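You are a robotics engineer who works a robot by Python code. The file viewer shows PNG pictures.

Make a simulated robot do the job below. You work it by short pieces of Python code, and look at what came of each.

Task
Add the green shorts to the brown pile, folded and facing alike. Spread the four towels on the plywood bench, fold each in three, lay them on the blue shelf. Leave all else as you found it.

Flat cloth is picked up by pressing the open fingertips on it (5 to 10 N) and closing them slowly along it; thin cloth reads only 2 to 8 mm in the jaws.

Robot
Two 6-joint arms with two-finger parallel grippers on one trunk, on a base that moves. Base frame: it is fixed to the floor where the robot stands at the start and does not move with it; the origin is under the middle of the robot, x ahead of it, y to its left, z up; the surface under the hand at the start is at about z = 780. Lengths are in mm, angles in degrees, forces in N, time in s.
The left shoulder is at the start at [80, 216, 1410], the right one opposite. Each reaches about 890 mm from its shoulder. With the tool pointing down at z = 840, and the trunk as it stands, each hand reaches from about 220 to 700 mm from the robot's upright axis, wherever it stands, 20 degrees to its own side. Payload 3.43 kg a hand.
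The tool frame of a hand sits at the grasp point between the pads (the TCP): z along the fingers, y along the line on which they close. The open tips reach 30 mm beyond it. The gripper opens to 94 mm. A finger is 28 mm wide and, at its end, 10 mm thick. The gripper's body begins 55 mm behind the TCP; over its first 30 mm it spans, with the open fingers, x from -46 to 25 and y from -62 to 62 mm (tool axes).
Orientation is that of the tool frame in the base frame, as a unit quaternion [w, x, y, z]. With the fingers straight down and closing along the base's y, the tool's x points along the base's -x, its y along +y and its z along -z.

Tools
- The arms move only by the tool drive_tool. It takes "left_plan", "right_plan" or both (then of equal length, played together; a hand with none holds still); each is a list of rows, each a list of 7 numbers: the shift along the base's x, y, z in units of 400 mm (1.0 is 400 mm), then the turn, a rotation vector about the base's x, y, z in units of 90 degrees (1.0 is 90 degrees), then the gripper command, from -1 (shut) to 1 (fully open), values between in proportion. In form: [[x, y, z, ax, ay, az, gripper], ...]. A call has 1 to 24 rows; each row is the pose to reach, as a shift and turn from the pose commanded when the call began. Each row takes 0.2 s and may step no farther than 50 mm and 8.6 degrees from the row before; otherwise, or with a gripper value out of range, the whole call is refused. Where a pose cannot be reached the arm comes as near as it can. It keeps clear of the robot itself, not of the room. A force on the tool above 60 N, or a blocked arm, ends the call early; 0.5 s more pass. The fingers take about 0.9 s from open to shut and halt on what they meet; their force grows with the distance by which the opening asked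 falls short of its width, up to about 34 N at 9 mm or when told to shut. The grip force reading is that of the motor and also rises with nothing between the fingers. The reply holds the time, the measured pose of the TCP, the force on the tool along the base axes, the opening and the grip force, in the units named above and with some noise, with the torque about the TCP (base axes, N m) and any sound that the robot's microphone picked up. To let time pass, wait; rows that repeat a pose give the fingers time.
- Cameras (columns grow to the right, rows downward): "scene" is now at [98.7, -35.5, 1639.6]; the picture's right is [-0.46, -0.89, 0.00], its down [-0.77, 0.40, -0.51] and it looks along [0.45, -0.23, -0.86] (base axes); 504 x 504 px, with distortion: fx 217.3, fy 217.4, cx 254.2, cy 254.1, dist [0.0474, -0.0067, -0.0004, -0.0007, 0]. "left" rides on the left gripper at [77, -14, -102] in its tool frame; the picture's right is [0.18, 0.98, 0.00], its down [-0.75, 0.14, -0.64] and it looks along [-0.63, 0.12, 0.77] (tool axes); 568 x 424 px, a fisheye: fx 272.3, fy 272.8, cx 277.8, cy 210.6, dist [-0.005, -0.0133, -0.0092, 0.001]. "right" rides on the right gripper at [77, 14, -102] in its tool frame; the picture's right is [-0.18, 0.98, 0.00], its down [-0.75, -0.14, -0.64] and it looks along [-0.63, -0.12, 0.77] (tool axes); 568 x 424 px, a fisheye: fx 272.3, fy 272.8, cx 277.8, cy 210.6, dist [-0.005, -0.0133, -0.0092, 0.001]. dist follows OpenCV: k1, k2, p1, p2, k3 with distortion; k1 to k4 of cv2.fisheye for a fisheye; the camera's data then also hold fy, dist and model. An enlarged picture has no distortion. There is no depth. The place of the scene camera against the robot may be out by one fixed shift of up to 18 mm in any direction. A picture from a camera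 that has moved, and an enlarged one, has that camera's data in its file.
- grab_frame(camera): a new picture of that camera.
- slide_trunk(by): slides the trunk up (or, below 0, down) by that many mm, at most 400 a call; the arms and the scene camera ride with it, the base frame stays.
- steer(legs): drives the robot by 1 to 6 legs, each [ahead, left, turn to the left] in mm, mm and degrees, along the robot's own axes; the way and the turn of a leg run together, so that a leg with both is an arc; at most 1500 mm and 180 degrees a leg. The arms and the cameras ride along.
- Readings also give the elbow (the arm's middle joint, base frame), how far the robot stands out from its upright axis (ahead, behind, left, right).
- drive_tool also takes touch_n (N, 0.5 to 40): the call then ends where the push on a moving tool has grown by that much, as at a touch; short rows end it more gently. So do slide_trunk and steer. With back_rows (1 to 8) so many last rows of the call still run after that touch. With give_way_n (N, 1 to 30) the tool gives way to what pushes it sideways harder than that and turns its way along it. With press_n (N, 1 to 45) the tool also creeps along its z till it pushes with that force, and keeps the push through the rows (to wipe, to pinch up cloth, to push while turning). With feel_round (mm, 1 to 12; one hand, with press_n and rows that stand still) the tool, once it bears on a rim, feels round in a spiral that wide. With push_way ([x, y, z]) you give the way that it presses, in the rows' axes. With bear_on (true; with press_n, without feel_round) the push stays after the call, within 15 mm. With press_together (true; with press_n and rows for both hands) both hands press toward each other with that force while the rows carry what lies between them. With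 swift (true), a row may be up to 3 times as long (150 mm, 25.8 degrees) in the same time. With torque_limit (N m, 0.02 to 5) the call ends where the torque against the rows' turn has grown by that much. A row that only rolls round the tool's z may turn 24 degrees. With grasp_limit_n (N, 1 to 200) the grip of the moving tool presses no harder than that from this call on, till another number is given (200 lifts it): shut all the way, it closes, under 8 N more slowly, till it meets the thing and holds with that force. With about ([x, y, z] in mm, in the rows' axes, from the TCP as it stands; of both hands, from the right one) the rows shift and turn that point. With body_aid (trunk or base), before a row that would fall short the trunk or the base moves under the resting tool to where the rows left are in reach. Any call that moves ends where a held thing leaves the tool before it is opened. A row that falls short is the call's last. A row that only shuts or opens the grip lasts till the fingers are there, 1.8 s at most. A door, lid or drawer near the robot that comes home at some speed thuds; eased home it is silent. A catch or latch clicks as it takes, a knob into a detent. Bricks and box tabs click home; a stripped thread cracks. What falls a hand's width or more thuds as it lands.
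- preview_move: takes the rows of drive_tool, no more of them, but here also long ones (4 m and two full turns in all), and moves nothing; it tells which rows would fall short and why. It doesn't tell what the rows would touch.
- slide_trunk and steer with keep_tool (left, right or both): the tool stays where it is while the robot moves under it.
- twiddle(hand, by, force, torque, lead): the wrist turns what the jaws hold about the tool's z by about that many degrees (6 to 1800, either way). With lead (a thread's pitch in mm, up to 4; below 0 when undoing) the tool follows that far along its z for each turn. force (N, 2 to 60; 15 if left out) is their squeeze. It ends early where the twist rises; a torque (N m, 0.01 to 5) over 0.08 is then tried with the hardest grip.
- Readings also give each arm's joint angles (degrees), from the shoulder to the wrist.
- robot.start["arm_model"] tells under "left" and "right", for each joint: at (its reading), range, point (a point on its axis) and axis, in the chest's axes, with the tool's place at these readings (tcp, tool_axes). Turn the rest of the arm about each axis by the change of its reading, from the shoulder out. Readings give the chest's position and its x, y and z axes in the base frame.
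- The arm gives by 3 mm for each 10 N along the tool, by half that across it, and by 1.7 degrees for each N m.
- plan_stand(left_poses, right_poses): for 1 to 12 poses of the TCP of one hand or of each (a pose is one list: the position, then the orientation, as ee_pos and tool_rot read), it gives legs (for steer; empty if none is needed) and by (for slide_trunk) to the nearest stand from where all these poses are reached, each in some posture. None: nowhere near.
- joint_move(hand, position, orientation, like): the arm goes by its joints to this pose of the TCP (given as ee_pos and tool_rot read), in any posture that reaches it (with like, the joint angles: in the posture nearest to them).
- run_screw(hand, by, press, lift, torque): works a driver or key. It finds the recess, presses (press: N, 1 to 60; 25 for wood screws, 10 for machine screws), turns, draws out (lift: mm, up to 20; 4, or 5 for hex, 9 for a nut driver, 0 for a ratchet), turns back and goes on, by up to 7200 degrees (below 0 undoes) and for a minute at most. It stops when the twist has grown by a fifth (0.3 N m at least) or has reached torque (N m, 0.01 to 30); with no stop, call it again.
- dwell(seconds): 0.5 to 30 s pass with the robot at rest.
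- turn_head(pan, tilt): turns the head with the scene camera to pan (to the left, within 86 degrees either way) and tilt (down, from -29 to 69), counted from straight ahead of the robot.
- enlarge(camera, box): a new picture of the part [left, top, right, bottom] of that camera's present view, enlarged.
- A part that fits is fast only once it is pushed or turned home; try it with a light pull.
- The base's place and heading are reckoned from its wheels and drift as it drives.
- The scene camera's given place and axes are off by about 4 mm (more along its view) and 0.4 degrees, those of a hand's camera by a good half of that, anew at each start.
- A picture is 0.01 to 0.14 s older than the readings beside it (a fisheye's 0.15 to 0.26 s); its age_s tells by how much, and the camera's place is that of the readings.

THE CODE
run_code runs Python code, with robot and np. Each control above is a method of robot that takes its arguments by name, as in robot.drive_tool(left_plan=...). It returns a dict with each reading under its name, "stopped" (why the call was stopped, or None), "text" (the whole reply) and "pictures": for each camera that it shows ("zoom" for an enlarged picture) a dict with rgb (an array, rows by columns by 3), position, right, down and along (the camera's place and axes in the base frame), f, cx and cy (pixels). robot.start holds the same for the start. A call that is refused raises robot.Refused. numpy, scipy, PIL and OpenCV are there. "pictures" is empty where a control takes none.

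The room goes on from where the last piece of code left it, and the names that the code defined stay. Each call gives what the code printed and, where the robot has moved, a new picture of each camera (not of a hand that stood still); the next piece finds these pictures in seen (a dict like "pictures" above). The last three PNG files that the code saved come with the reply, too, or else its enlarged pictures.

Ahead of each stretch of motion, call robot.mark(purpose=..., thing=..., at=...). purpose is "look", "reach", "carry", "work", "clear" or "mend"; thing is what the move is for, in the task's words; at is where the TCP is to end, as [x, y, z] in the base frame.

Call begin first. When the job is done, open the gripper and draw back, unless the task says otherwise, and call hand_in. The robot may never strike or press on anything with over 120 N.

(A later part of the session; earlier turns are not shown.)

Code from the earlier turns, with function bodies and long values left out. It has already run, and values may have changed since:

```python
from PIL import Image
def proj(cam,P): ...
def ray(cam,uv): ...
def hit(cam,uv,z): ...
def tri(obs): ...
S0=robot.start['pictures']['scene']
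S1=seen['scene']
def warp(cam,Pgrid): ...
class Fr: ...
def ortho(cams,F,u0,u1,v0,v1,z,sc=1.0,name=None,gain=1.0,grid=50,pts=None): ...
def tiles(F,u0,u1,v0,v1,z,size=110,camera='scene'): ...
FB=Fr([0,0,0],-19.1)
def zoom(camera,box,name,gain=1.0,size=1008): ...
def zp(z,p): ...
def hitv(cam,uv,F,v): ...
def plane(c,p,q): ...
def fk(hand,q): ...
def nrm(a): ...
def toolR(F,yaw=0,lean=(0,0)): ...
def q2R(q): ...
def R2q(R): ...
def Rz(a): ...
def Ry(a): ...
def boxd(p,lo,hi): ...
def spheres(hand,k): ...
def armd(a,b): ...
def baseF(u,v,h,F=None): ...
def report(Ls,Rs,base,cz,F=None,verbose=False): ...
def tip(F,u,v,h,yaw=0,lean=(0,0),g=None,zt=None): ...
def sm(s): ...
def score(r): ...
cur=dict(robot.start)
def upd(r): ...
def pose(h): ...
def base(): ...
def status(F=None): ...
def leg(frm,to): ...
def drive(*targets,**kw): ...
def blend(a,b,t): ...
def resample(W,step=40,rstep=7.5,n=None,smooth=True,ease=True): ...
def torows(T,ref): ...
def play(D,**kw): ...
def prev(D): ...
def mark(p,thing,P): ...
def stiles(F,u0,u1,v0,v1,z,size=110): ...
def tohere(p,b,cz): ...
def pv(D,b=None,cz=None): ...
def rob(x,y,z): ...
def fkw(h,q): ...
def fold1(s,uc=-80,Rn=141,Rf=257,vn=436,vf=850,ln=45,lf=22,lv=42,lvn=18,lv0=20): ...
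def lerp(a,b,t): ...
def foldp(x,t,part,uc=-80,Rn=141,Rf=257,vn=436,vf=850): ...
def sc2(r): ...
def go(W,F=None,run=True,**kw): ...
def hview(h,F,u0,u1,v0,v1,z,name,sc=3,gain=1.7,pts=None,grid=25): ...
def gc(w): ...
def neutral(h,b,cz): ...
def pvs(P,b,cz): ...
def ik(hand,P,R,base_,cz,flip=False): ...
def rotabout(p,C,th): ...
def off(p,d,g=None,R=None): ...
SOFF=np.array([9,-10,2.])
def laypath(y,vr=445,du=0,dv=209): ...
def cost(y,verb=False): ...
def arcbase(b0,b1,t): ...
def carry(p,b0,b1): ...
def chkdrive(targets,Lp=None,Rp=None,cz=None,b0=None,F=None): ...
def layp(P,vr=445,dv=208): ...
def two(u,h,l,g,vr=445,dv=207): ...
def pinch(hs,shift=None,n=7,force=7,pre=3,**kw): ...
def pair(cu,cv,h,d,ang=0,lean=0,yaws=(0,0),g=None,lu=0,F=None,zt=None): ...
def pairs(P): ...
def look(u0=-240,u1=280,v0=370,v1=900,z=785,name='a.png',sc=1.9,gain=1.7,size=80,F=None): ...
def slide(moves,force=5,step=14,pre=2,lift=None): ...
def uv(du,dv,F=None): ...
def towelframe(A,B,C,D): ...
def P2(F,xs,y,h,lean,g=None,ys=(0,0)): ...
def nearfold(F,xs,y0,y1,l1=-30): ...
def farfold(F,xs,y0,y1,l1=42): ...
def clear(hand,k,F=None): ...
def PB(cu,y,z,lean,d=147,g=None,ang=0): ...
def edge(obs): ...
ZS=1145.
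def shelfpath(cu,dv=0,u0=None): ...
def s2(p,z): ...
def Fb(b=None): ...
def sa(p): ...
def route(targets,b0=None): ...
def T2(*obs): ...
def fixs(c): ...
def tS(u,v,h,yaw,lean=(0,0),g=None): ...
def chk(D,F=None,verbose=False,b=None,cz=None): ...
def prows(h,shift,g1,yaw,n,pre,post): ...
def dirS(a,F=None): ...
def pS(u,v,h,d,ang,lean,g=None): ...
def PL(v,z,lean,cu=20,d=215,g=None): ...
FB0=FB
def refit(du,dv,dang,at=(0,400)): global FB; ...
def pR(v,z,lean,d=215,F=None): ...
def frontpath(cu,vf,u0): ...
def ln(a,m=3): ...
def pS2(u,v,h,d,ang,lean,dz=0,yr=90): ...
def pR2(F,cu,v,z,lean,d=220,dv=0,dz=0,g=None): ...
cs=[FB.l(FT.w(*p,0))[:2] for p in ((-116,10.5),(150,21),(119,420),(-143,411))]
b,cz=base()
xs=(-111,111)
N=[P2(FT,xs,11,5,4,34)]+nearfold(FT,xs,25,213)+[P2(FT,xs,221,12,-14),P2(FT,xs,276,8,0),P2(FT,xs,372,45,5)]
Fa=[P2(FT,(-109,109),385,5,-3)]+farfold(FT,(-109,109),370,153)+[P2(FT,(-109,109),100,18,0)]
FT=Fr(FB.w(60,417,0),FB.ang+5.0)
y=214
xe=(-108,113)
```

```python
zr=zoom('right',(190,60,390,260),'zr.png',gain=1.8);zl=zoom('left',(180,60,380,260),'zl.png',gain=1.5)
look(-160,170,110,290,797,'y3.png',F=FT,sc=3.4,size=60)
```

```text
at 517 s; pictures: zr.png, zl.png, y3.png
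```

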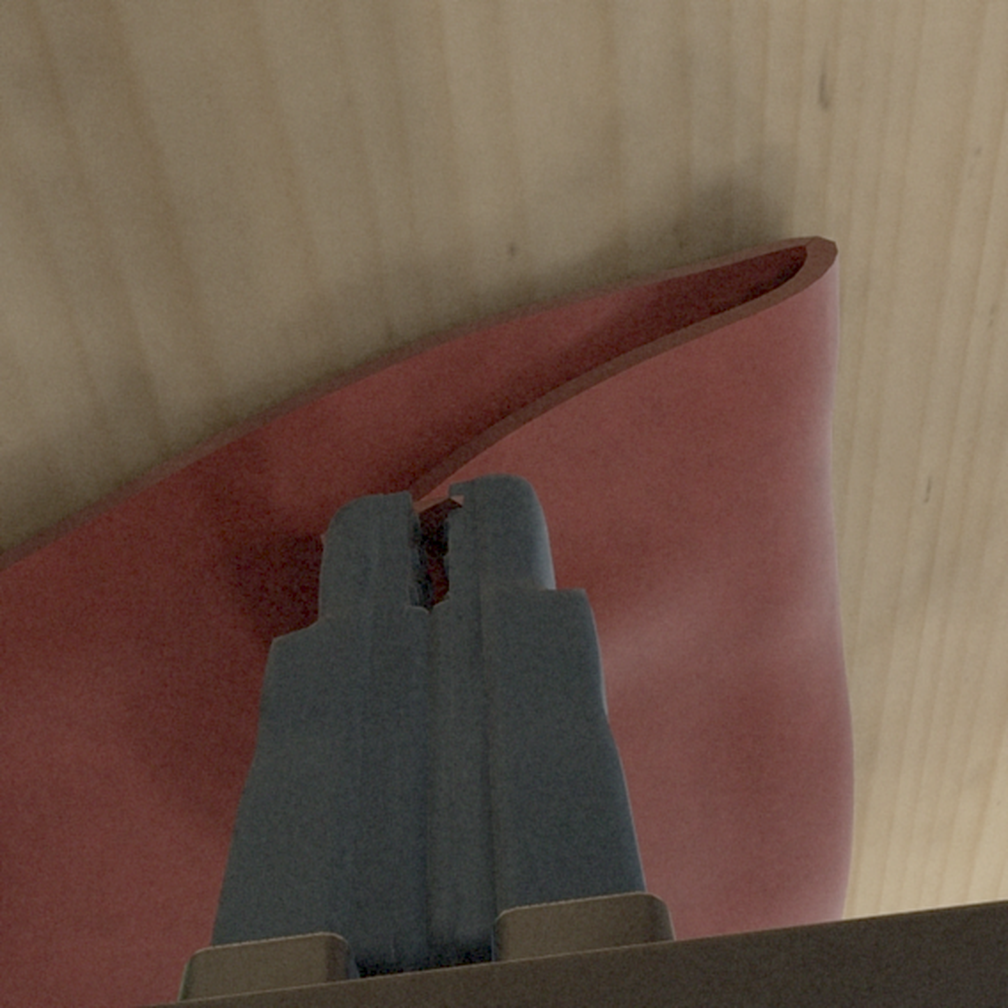

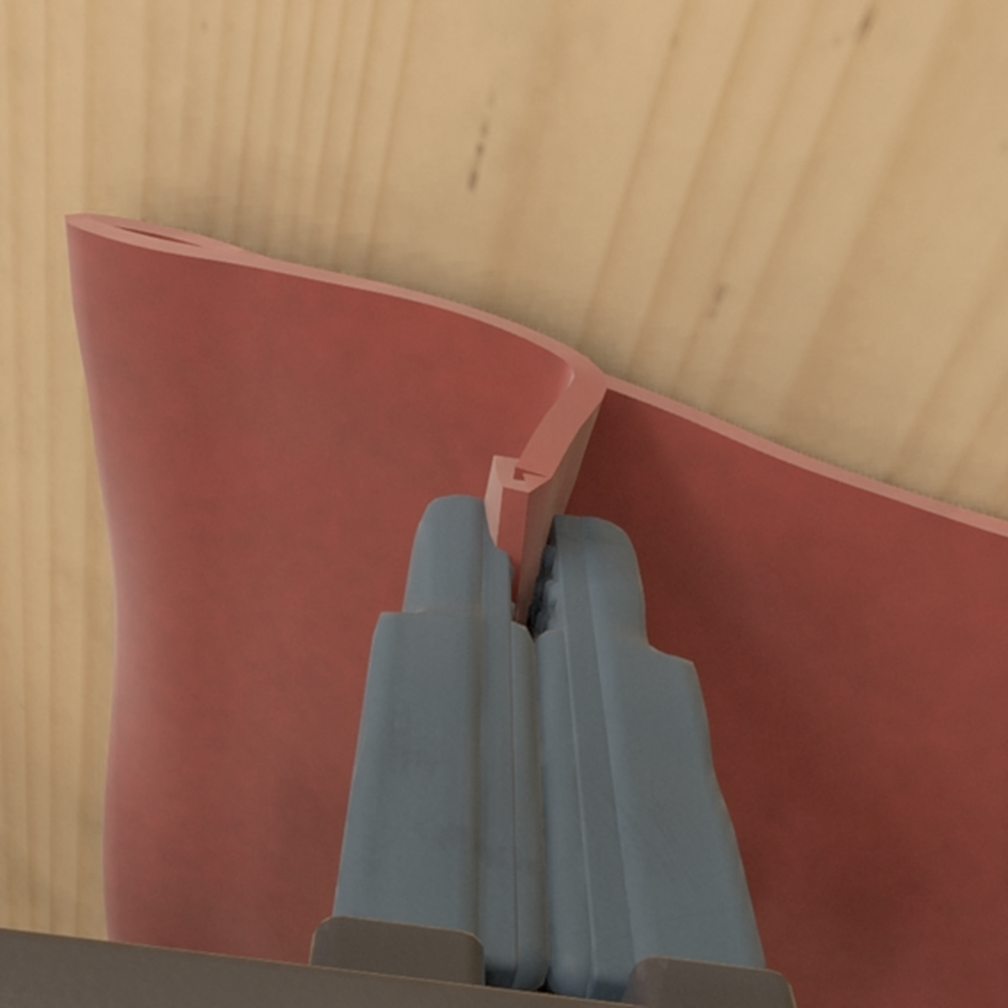

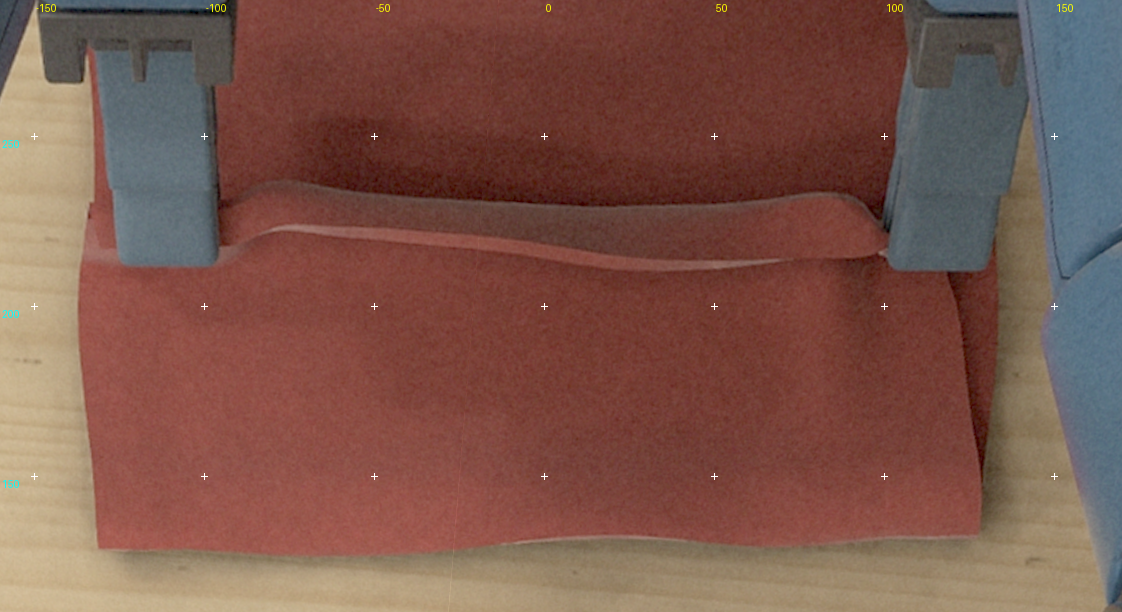

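```python
xe=(-102,119)
go(pairs([P2(FT,xe,y+3,21,-29)]),n=2,ease=False)
mark('work','red towel: smooth the folded edge down',FT.w(0,y+62,820))
play(resample(pairs([P2(FT,xe,y+3,22,-29,30)]),n=3,ease=False))
xq=(-104,113);xf=(-128,96)
go(pairs([P2(FT,xq,y+10,14,-14,30),P2(FT,xq,y+25,11,-3,30),P2(FT,xq,y+64,10,0,30),P2(FT,xq,y+90,30,2,34),P2(FT,xf,382,46,5,34,ys=(-2,2))]),step=24)
status(FT)
look(-180,180,60,440,784,'y4.png',F=FT,sc=2.4)
hview('left',FT,-180,0,200,440,783,'hl.png');hview('right',FT,0,180,200,440,783,'hr.png')
```

```text
rows 2 L [  2.  65. 102. 305.  68.] R [  2.  56.  91. 270.  68.] arms 129.0
rows 11 L [  3.  76.  46. 241.  72.] R [  3.  59.  29. 219.  72.] arms 125.0
t 521.3 base [ -60. -225. 1391.] h -5.0
left tip [-127.7  379.9  827.8] lean [-0.  5.] w 33.3 gf 0.0 F [-1.2, -1.1, -1.6] q [-11, 25, 0, 69, -1, -89, -74]
right tip [ 96.4 384.  827.6] lean [0. 5.] w 33.3 gf 0.1 F [-0.4, -0.9, -0.3] q [-12, 30, 0, 61, -1, -86, -83]
at 521 s; pictures: scene, right, left, y4.png, hl.png, hr.png
```

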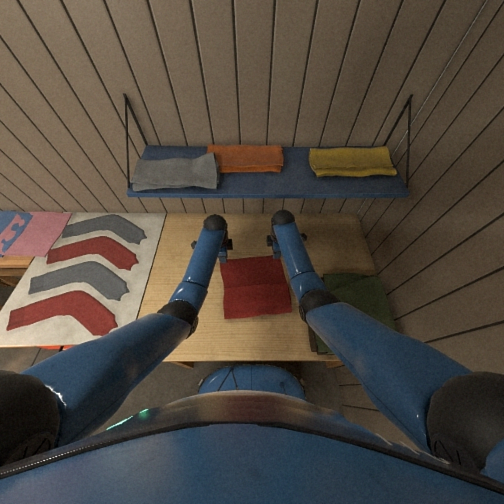

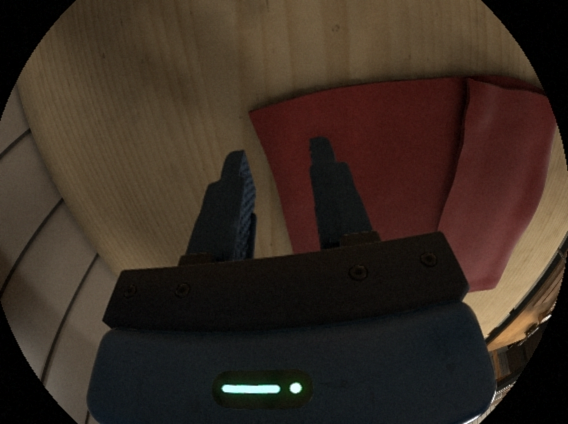

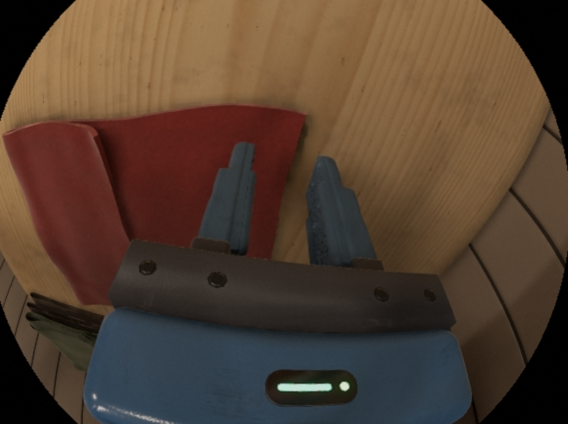

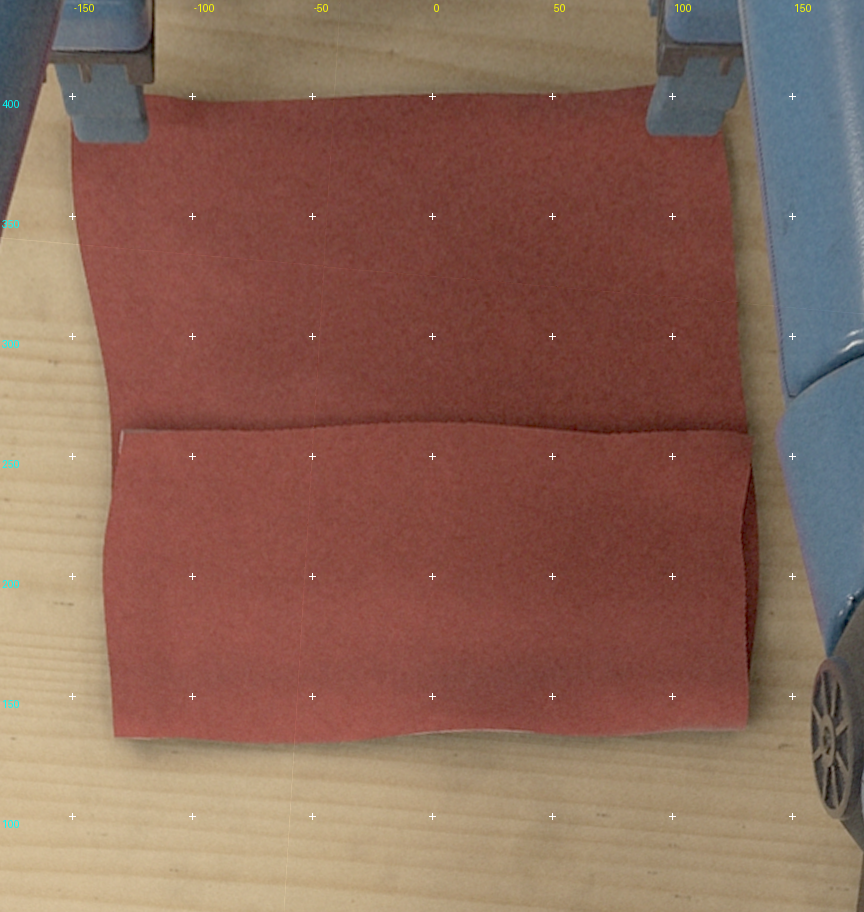

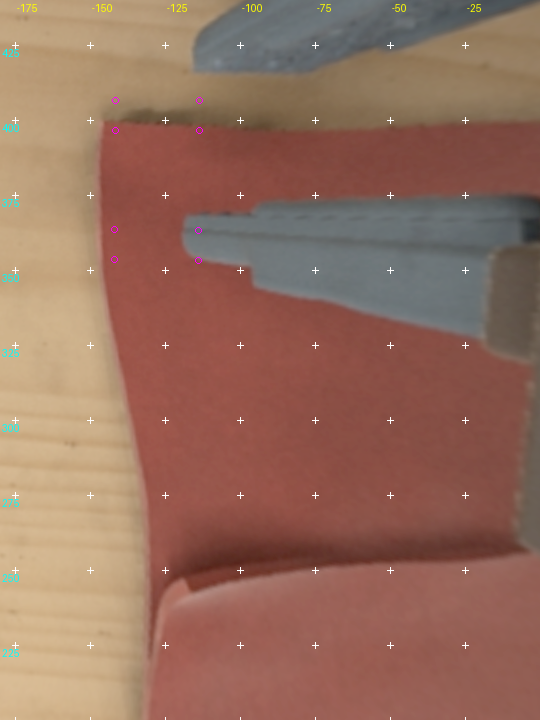

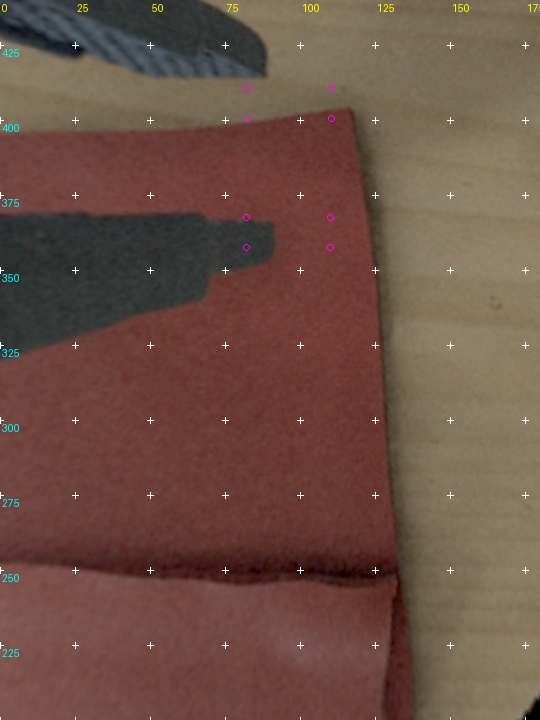

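```python
mark('reach','red towel: far edge',FT.w(-15,389,812))
r=upd(robot.slide_trunk(by=-32))
xf=(-124,94)
go(pairs([P2(FT,xf,389,10,-1,34,ys=(-2,2)),P2(FT,xf,389,5,-3,34,ys=(-2,2))]),step=12)
r=pinch(['left','right'],{'left':-14*FT.v,'right':-14*FT.v},n=6)
status(FT)
if min(cur['left_width'],cur['right_width'])>1.5:
    y=156;xc=(-108,109)
    mark('work','red towel: fold the far third over',FT.w(0,y,830))
    Wf=farfold(FT,xc,375,y);Wf[0]=farfold(FT,(-119,98),375,y)[0];Wf[1]=farfold(FT,(-113,104),375,y)[1]
    go(pairs(Wf),step=36)
    status(FT)
look(-180,180,60,440,790,'y5.png',F=FT,sc=2.4)
```

```text
rows 3 L [ 25.  43.  57. 214.  84.] R [ 29.  20.  51. 193.  84.] arms 126.0
t 526.4 base [ -60. -226. 1358.] h -5.0
left tip [-123.8  375.8  783.1] lean [ 0. -3.] w 7.4 gf 3.6 F [2.1, -2.0, 8.2] q [-11, 31, 0, 57, 1, -90, -74]
right tip [ 94.1 379.3 783.4] lean [-0. -2.] w 6.2 gf 3.7 F [2.6, -0.3, 7.4] q [-12, 37, 0, 47, 0, -86, -84]
rows 11 L [  9.  68.  52. 234.  50.] R [ 16.  49.  37. 215.  50.] arms 125.0
t 529.2 base [ -60. -225. 1358.] h -5.0
left tip [-108.7  154.   802.2] lean [-0. 42.] w 2.6 gf 32.3 F [2.6, -2.0, -1.9] q [-47, -24, 0, 115, -35, -66, -31]
right tip [109.6 153.6 801.3] lean [ 0. 41.] w 4.2 gf 34.3 F [0.5, 0.8, 2.4] q [-23, -29, 0, 118, -15, -50, -66]
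at 529 s; pictures: scene, right, left, y5.png
```

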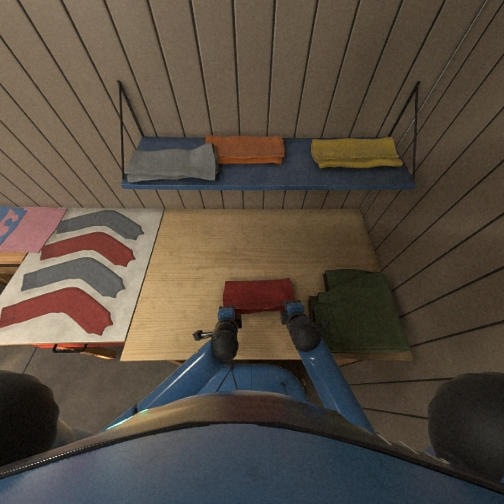

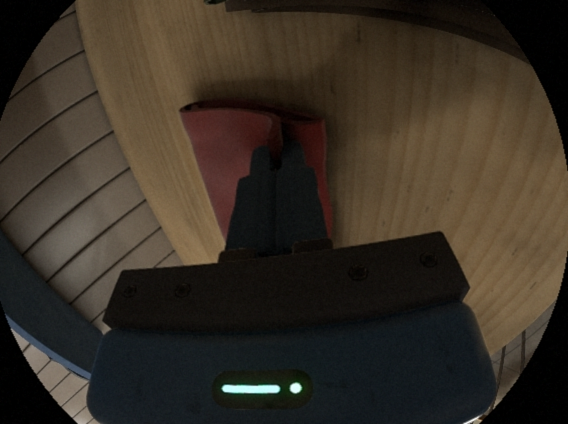

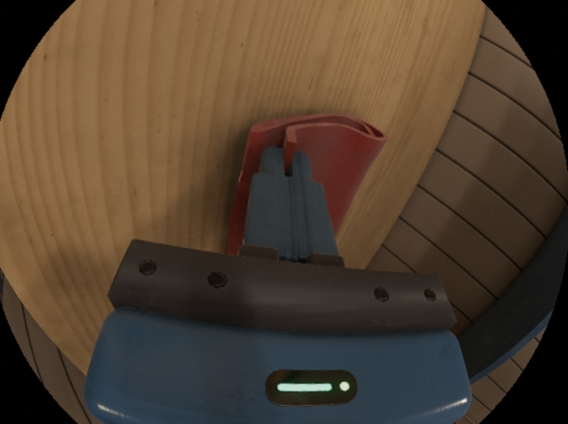

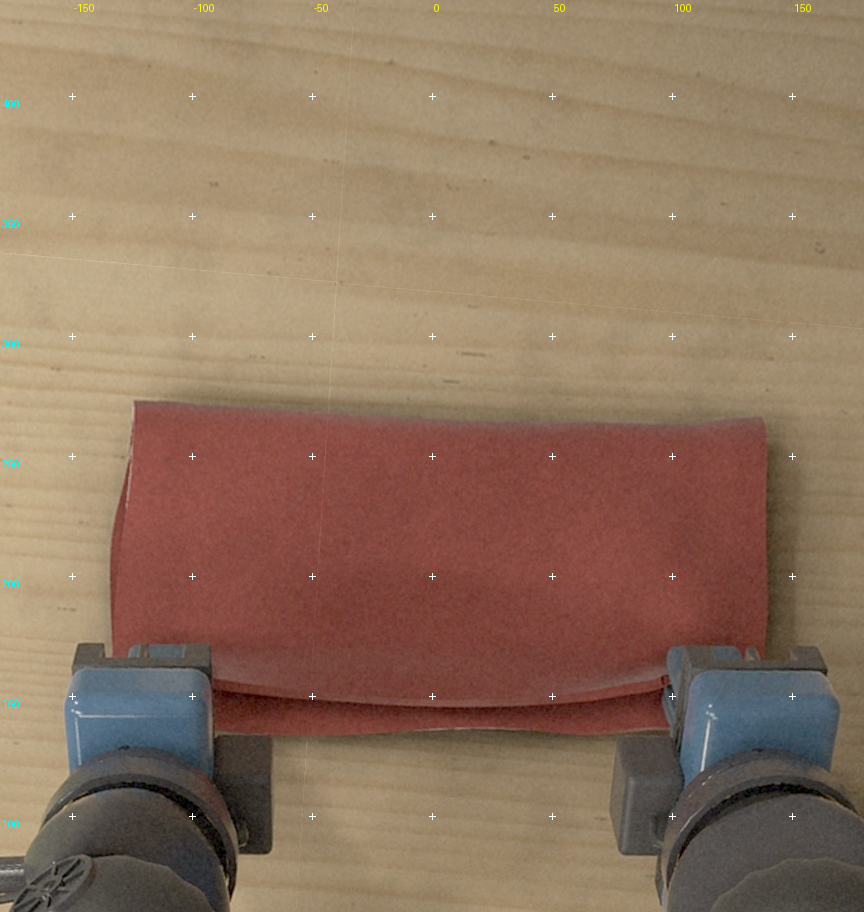

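```python
y=155
mark('work','red towel: smooth the folded edge down',FT.w(0,y-50,830))
play(resample(pairs([P2(FT,xc,y,27,40,28)]),n=3,ease=False))
go(pairs([P2(FT,xc,y-8,23,24,28),P2(FT,xc,y-22,19,7,28),P2(FT,xc,y-52,18,0,28),P2(FT,(-95,95),y-54,44,4,44),P2(FT,(-73,75),151,46,8,56)]),step=24)
status(FT)
look(-420,560,780,1120,ZS+8,'s.png',sc=1.3,size=90)
hview('left',FT,-180,20,80,320,788,'hl.png');hview('right',FT,-20,180,80,320,788,'hr.png')
```

```text
rows 10 L [ 10. 252. 260. 472.  61.] R [ 11. 262. 250. 223.  60.] arms 56.0
t 533.6 base [ -60. -225. 1358.] h -5.0
left tip [-72.5 149.9 828.4] lean [0. 8.] w 56.2 gf 0.0 F [-1.8, 0.5, 0.1] q [-33, -6, 0, 114, -5, -103, -53]
right tip [ 75.4 150.2 828.3] lean [0. 8.] w 56.3 gf 0.1 F [-2.5, 0.0, 1.0] q [-22, -8, 0, 117, -2, -102, -73]
at 534 s; pictures: scene, right, left, s.png, hl.png, hr.png
```

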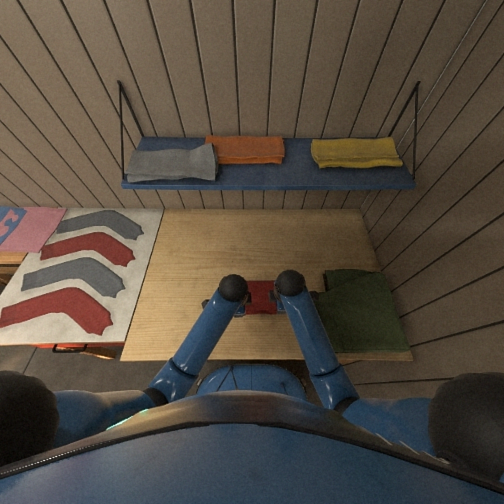

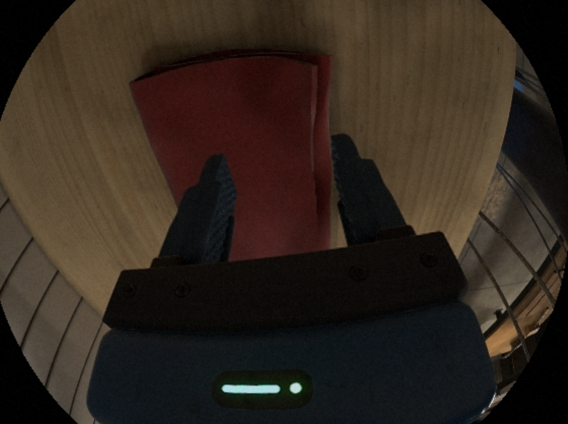

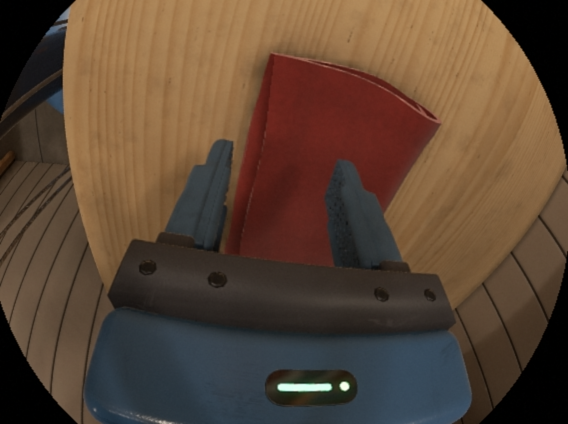

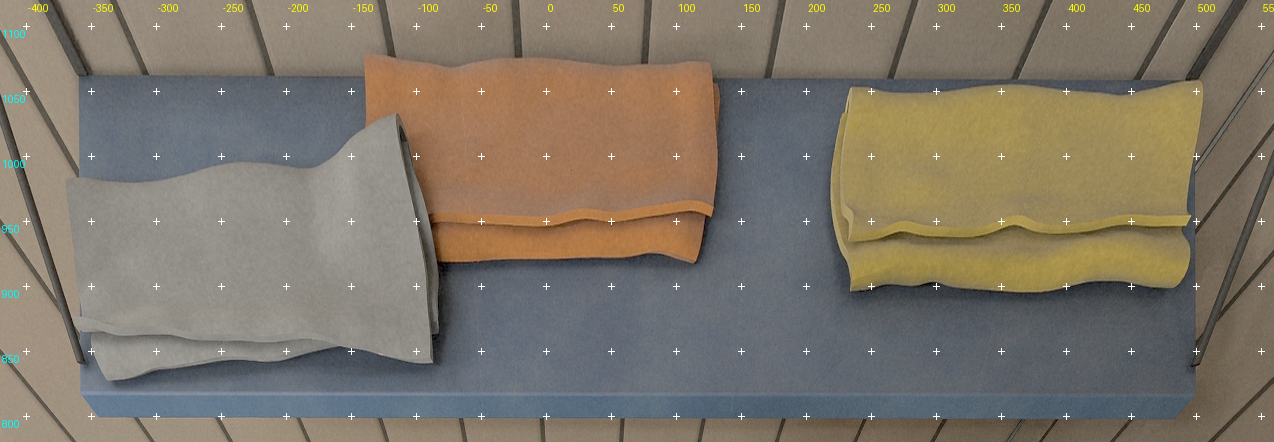

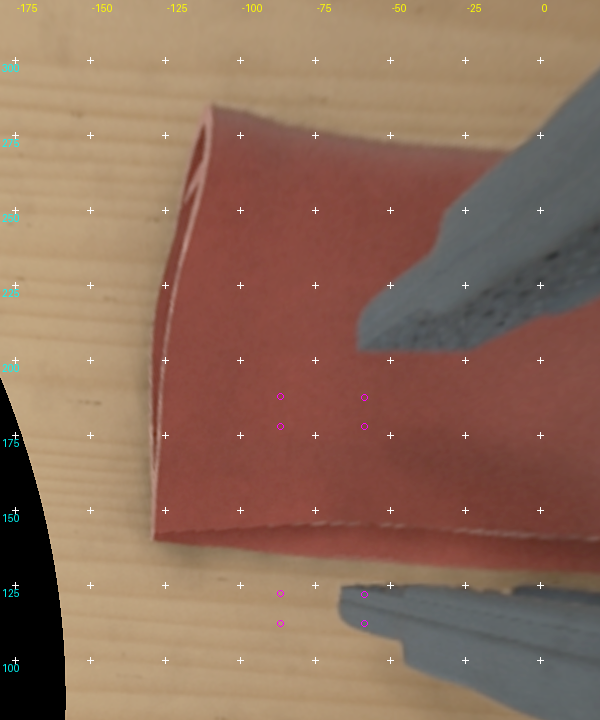

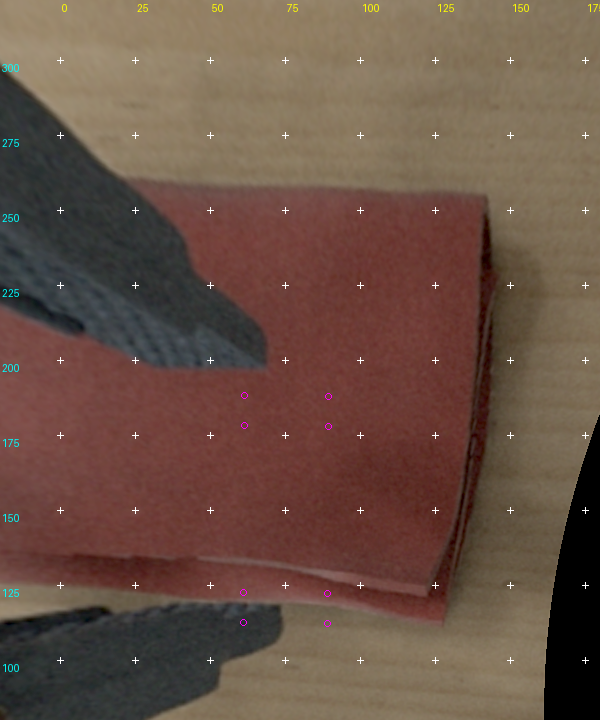

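```python
FT2=Fr(FT.w(1,127,0),FT.ang-5.5)
mark('reach','red towel: folded edge',FT2.w(0,21,820))
go(pairs([P2(FT2,(-74,74),21,30,8,56),P2(FT2,(-74,74),21,9,8,56)]),step=18)
r=pinch(['left','right'],{'left':22*FT2.v,'right':22*FT2.v},n=8)
status(FT2)
if min(cur['left_width'],cur['right_width'])>5:
    mark('carry','red towel',FB.w(84,870,ZS+45))
    r=upd(robot.slide_trunk(by=1500-base()[1]))
    status()
```

```text
rows 4 L [ 14. 224. 262. 469.  84.] R [ 15. 243. 256. 260.  84.] arms 56.0
t 537.7 base [ -27. -358. 1358.] h 0.5
left tip [-73.6  44.2 791. ] lean [0. 9.] w 10.6 gf 31.2 F [-3.4, -0.1, 7.9] q [-31, -3, 0, 105, -4, -94, -60]
right tip [ 72.6  42.9 789.2] lean [0. 8.] w 12.8 gf 29.8 F [-2.6, 2.6, 6.3] q [-22, -8, 0, 109, -3, -94, -69]
t 540.0 base [  20.  188. 1500.] h 0.0
left tip [-23.8 588.6 928.4] lean [0. 8.] w 10.1 gf 29.1 F [0.7, -3.6, -1.7] q [-31, -3, 0, 105, -4, -94, -60]
right tip [123.4 587.4 926.5] lean [0. 8.] w 12.2 gf 27.6 F [-0.3, 1.5, -1.0] q [-22, -8, 0, 108, -3, -93, -69]
at 540 s; pictures: scene, right, left
```

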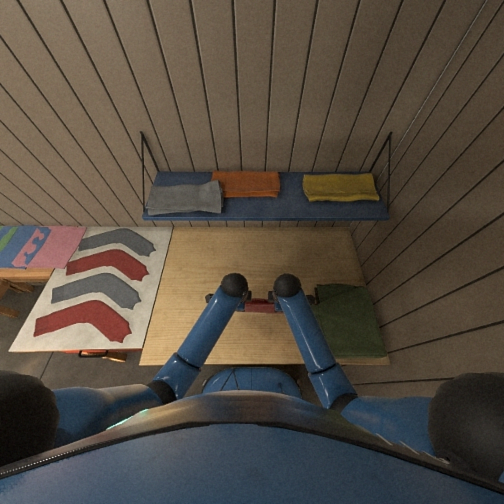

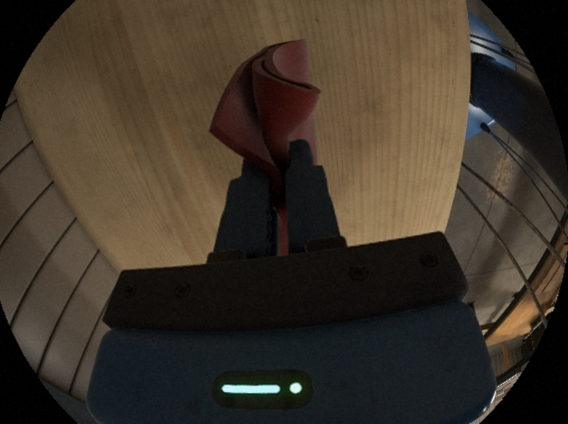

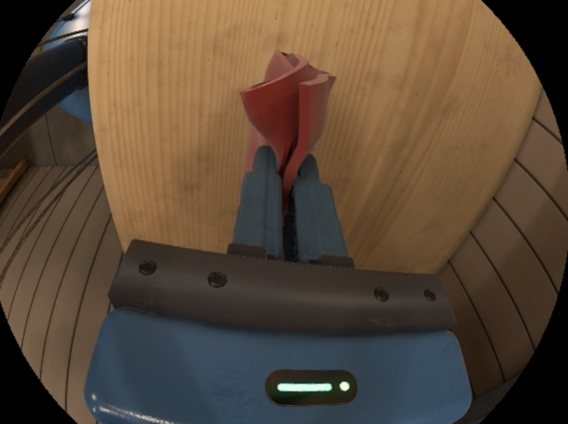

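```python
cu=84;vf=870
go(pairs([PB(55,640,1080,26),PB(70,720,1260,45),PB(cu,840,1295,49),PB(cu,vf+84,ZS+145,52)]),step=42)
go(pairs([PB(cu,vf+86,ZS+110,52),PB(cu,vf+66,ZS+86,50),PB(cu,vf+32,ZS+55,46),PB(cu,vf+4,ZS+29,42),PB(cu,vf,ZS+22,42)]),step=24)
status()
zl=zoom('left',(190,20,420,220),'zl.png',gain=1.5);zr=zoom('right',(150,20,380,210),'zr.png',gain=2.0)
```

```text
rows 15 L [  7. 138. 159. 127. 238.] R [  7. 173. 159. 127. 236.] arms 55.0
rows 8 L [ 31. 134.  78. 126. 362.] R [ 29. 168.  78. 125. 345.] arms 55.0
t 546.7 base [  20.  188. 1500.] h 0.0
left tip [  10.9  869.3 1167.4] lean [-0. 43.] w 9.8 gf 28.3 F [1.9, -1.9, -2.0] q [-25, 28, 0, 95, -17, -84, -69]
right tip [ 157.2  868.  1166.7] lean [-0. 42.] w 12.2 gf 28.4 F [-0.1, -1.1, 0.2] q [-10, 22, 0, 104, -6, -85, -82]
at 547 s; pictures: scene, right, left, zl.png, zr.png
```

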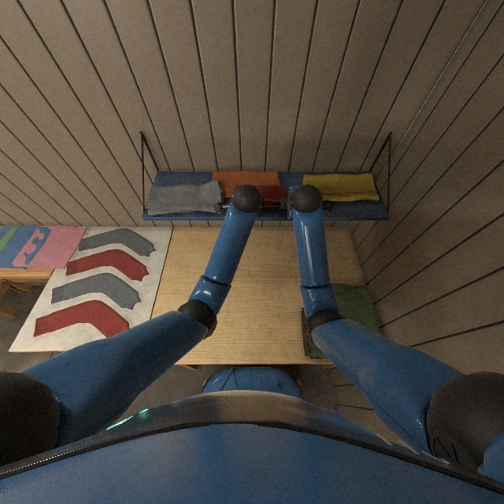

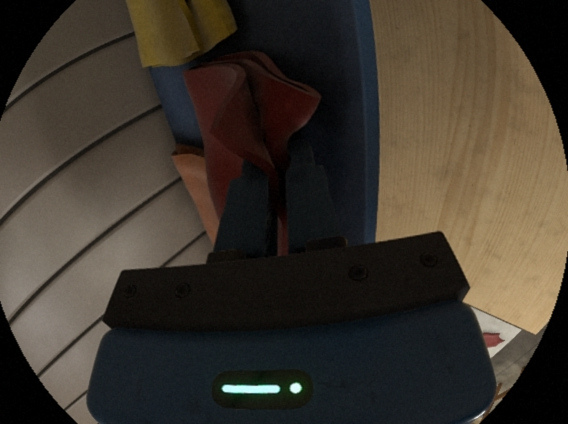

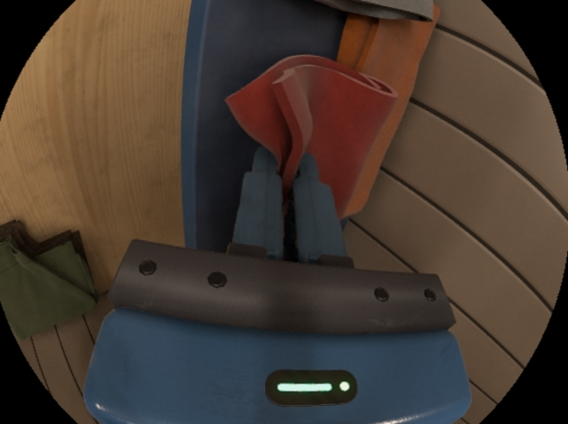

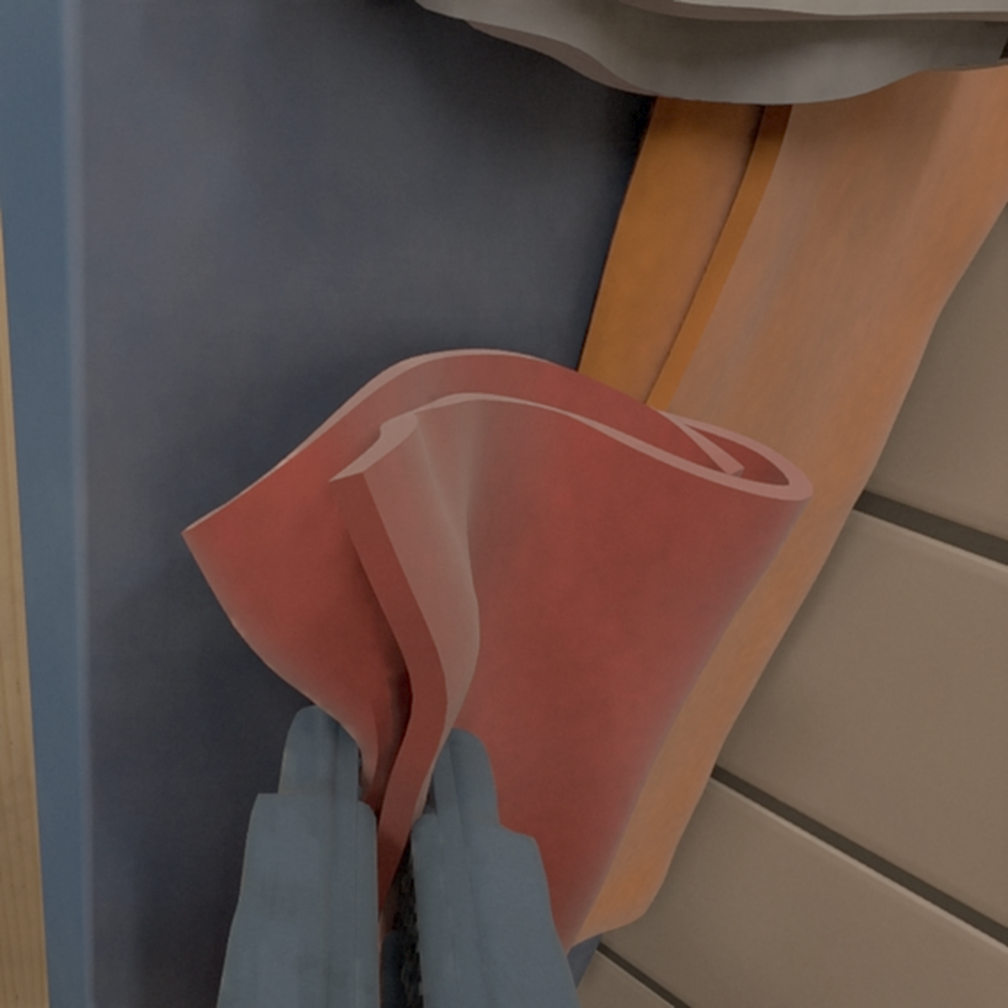

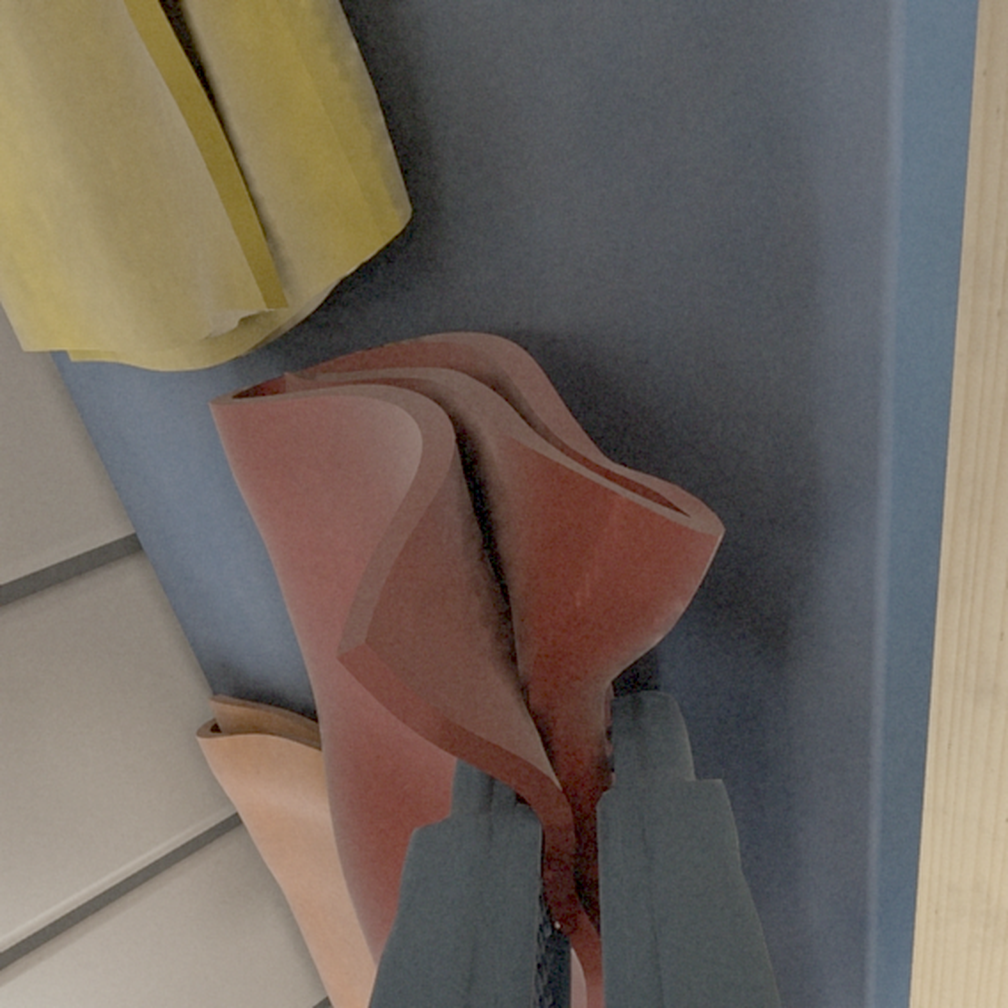

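```python
mark('clear','red towel',FB.w(70,690,1190))
play(resample(pairs([PB(cu,vf,ZS+25,42,g=32)]),n=3,ease=False))
go(pairs([PB(cu+3,vf-10,ZS+24,38,d=155,g=32),PB(cu+8,vf-33,ZS+22,34,d=175,g=32),PB(cu+11,vf-66,ZS+23,34,d=190,g=32),PB(cu+8,vf-105,ZS+36,36,d=230,g=45),PB(cu-30,670,ZS-10,31,d=420,g=94)]),step=26)
status()
look(-420,560,780,1120,ZS+12,'s.png',sc=1.3,size=90)
zs=zoom('scene',(200,140,340,260),'zs.png',gain=1.8)
```

```text
rows 12 L [ 10. 171.  89. 219. 311.] R [ 11. 209.  89. 197. 311.] arms 64.0
t 551.4 base [  20.  187. 1500.] h 0.0
left tip [-156.6  669.8 1135.1] lean [ 0. 31.] w 94.1 gf 0.0 F [0.6, -4.0, -2.5] q [-8, -1, 0, 136, -4, -104, -85]
right tip [ 264.5  669.  1135.6] lean [-0. 31.] w 93.8 gf 0.1 F [-0.5, 0.6, 1.6] q [6, -1, 0, 136, 3, -104, -94]
at 551 s; pictures: scene, right, left, s.png, zs.png
```

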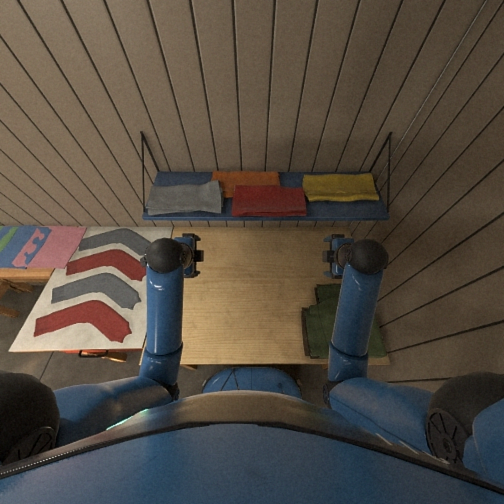

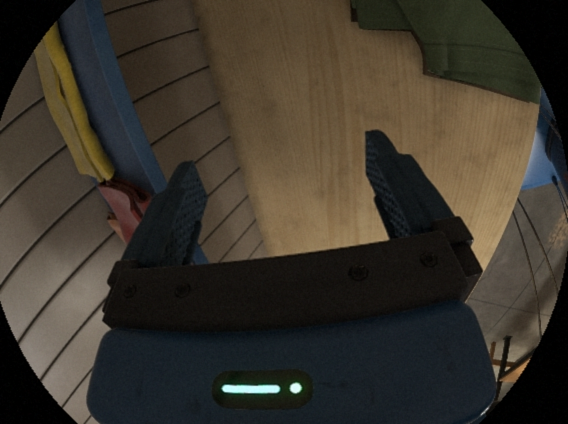

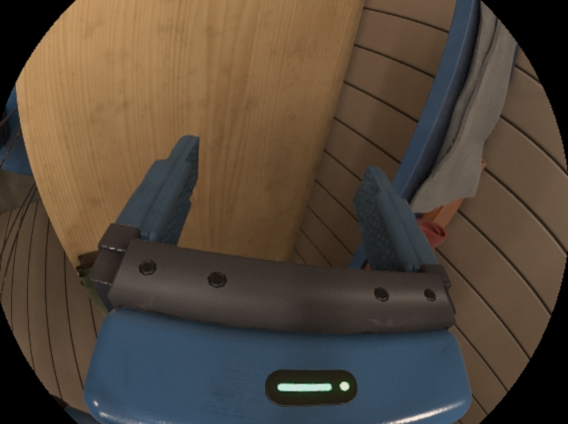

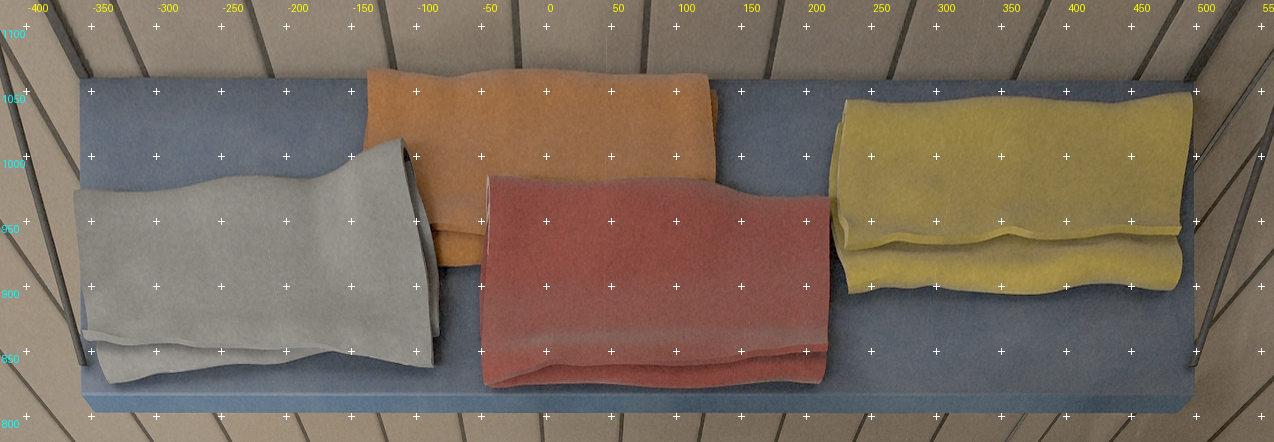

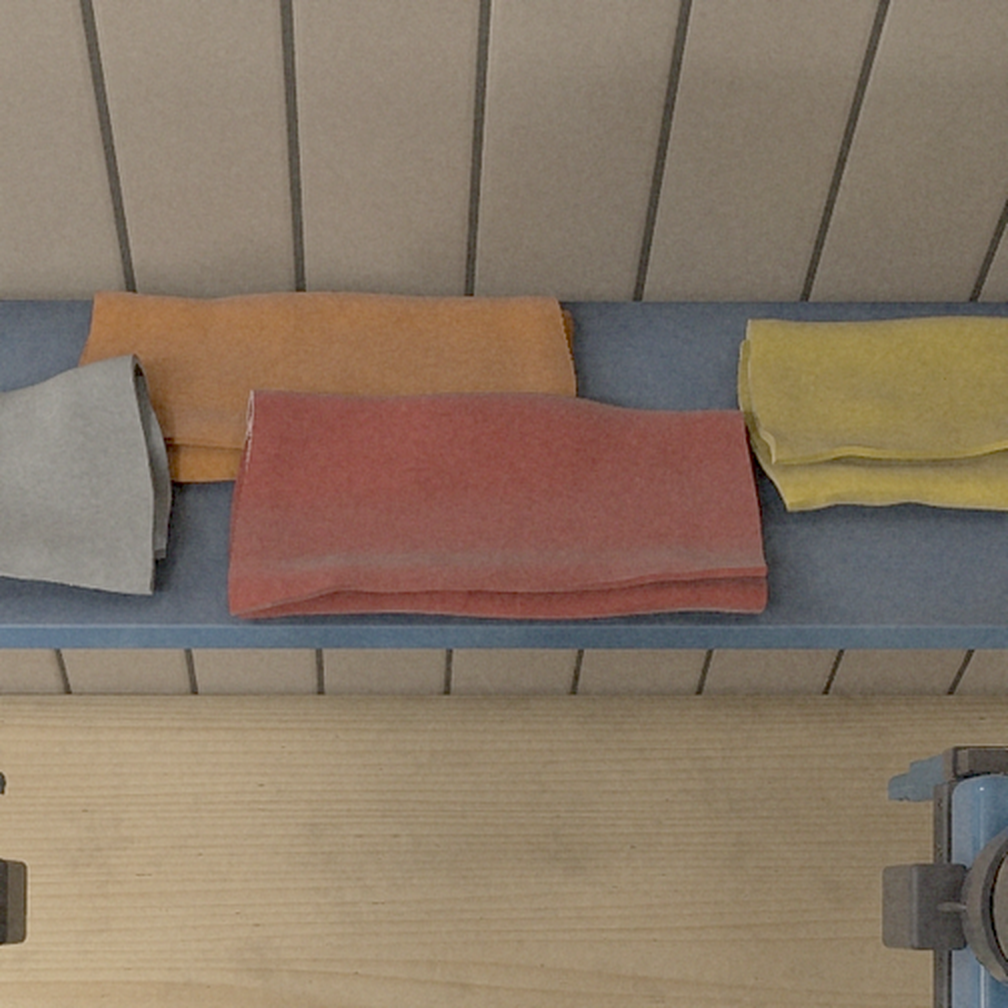

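```python
z1=zoom('left',(370,0,568,290),'zl.png',gain=1.6)
z2=zoom('right',(320,0,560,130),'zr.png',gain=2.2)
T=stiles(FB,-900,560,400,1070,790,size=130)
a=ortho(T,FB,-950,600,380,1100,785,0.8,None,gain=1.6)
S1w=dict(S1);S0w=dict(S0)
for c in (S1w,S0w): c['position']=c['position']+Rz(-19.6)@SOFF
b_=ortho([S1w,S0w],FB0,-950,600,380,1100,785,0.8,None,gain=1.6)
Image.fromarray(np.vstack([b_,a])).save('cmp.png')
```

```text
at 551 s; pictures: zl.png, zr.png, cmp.png
```

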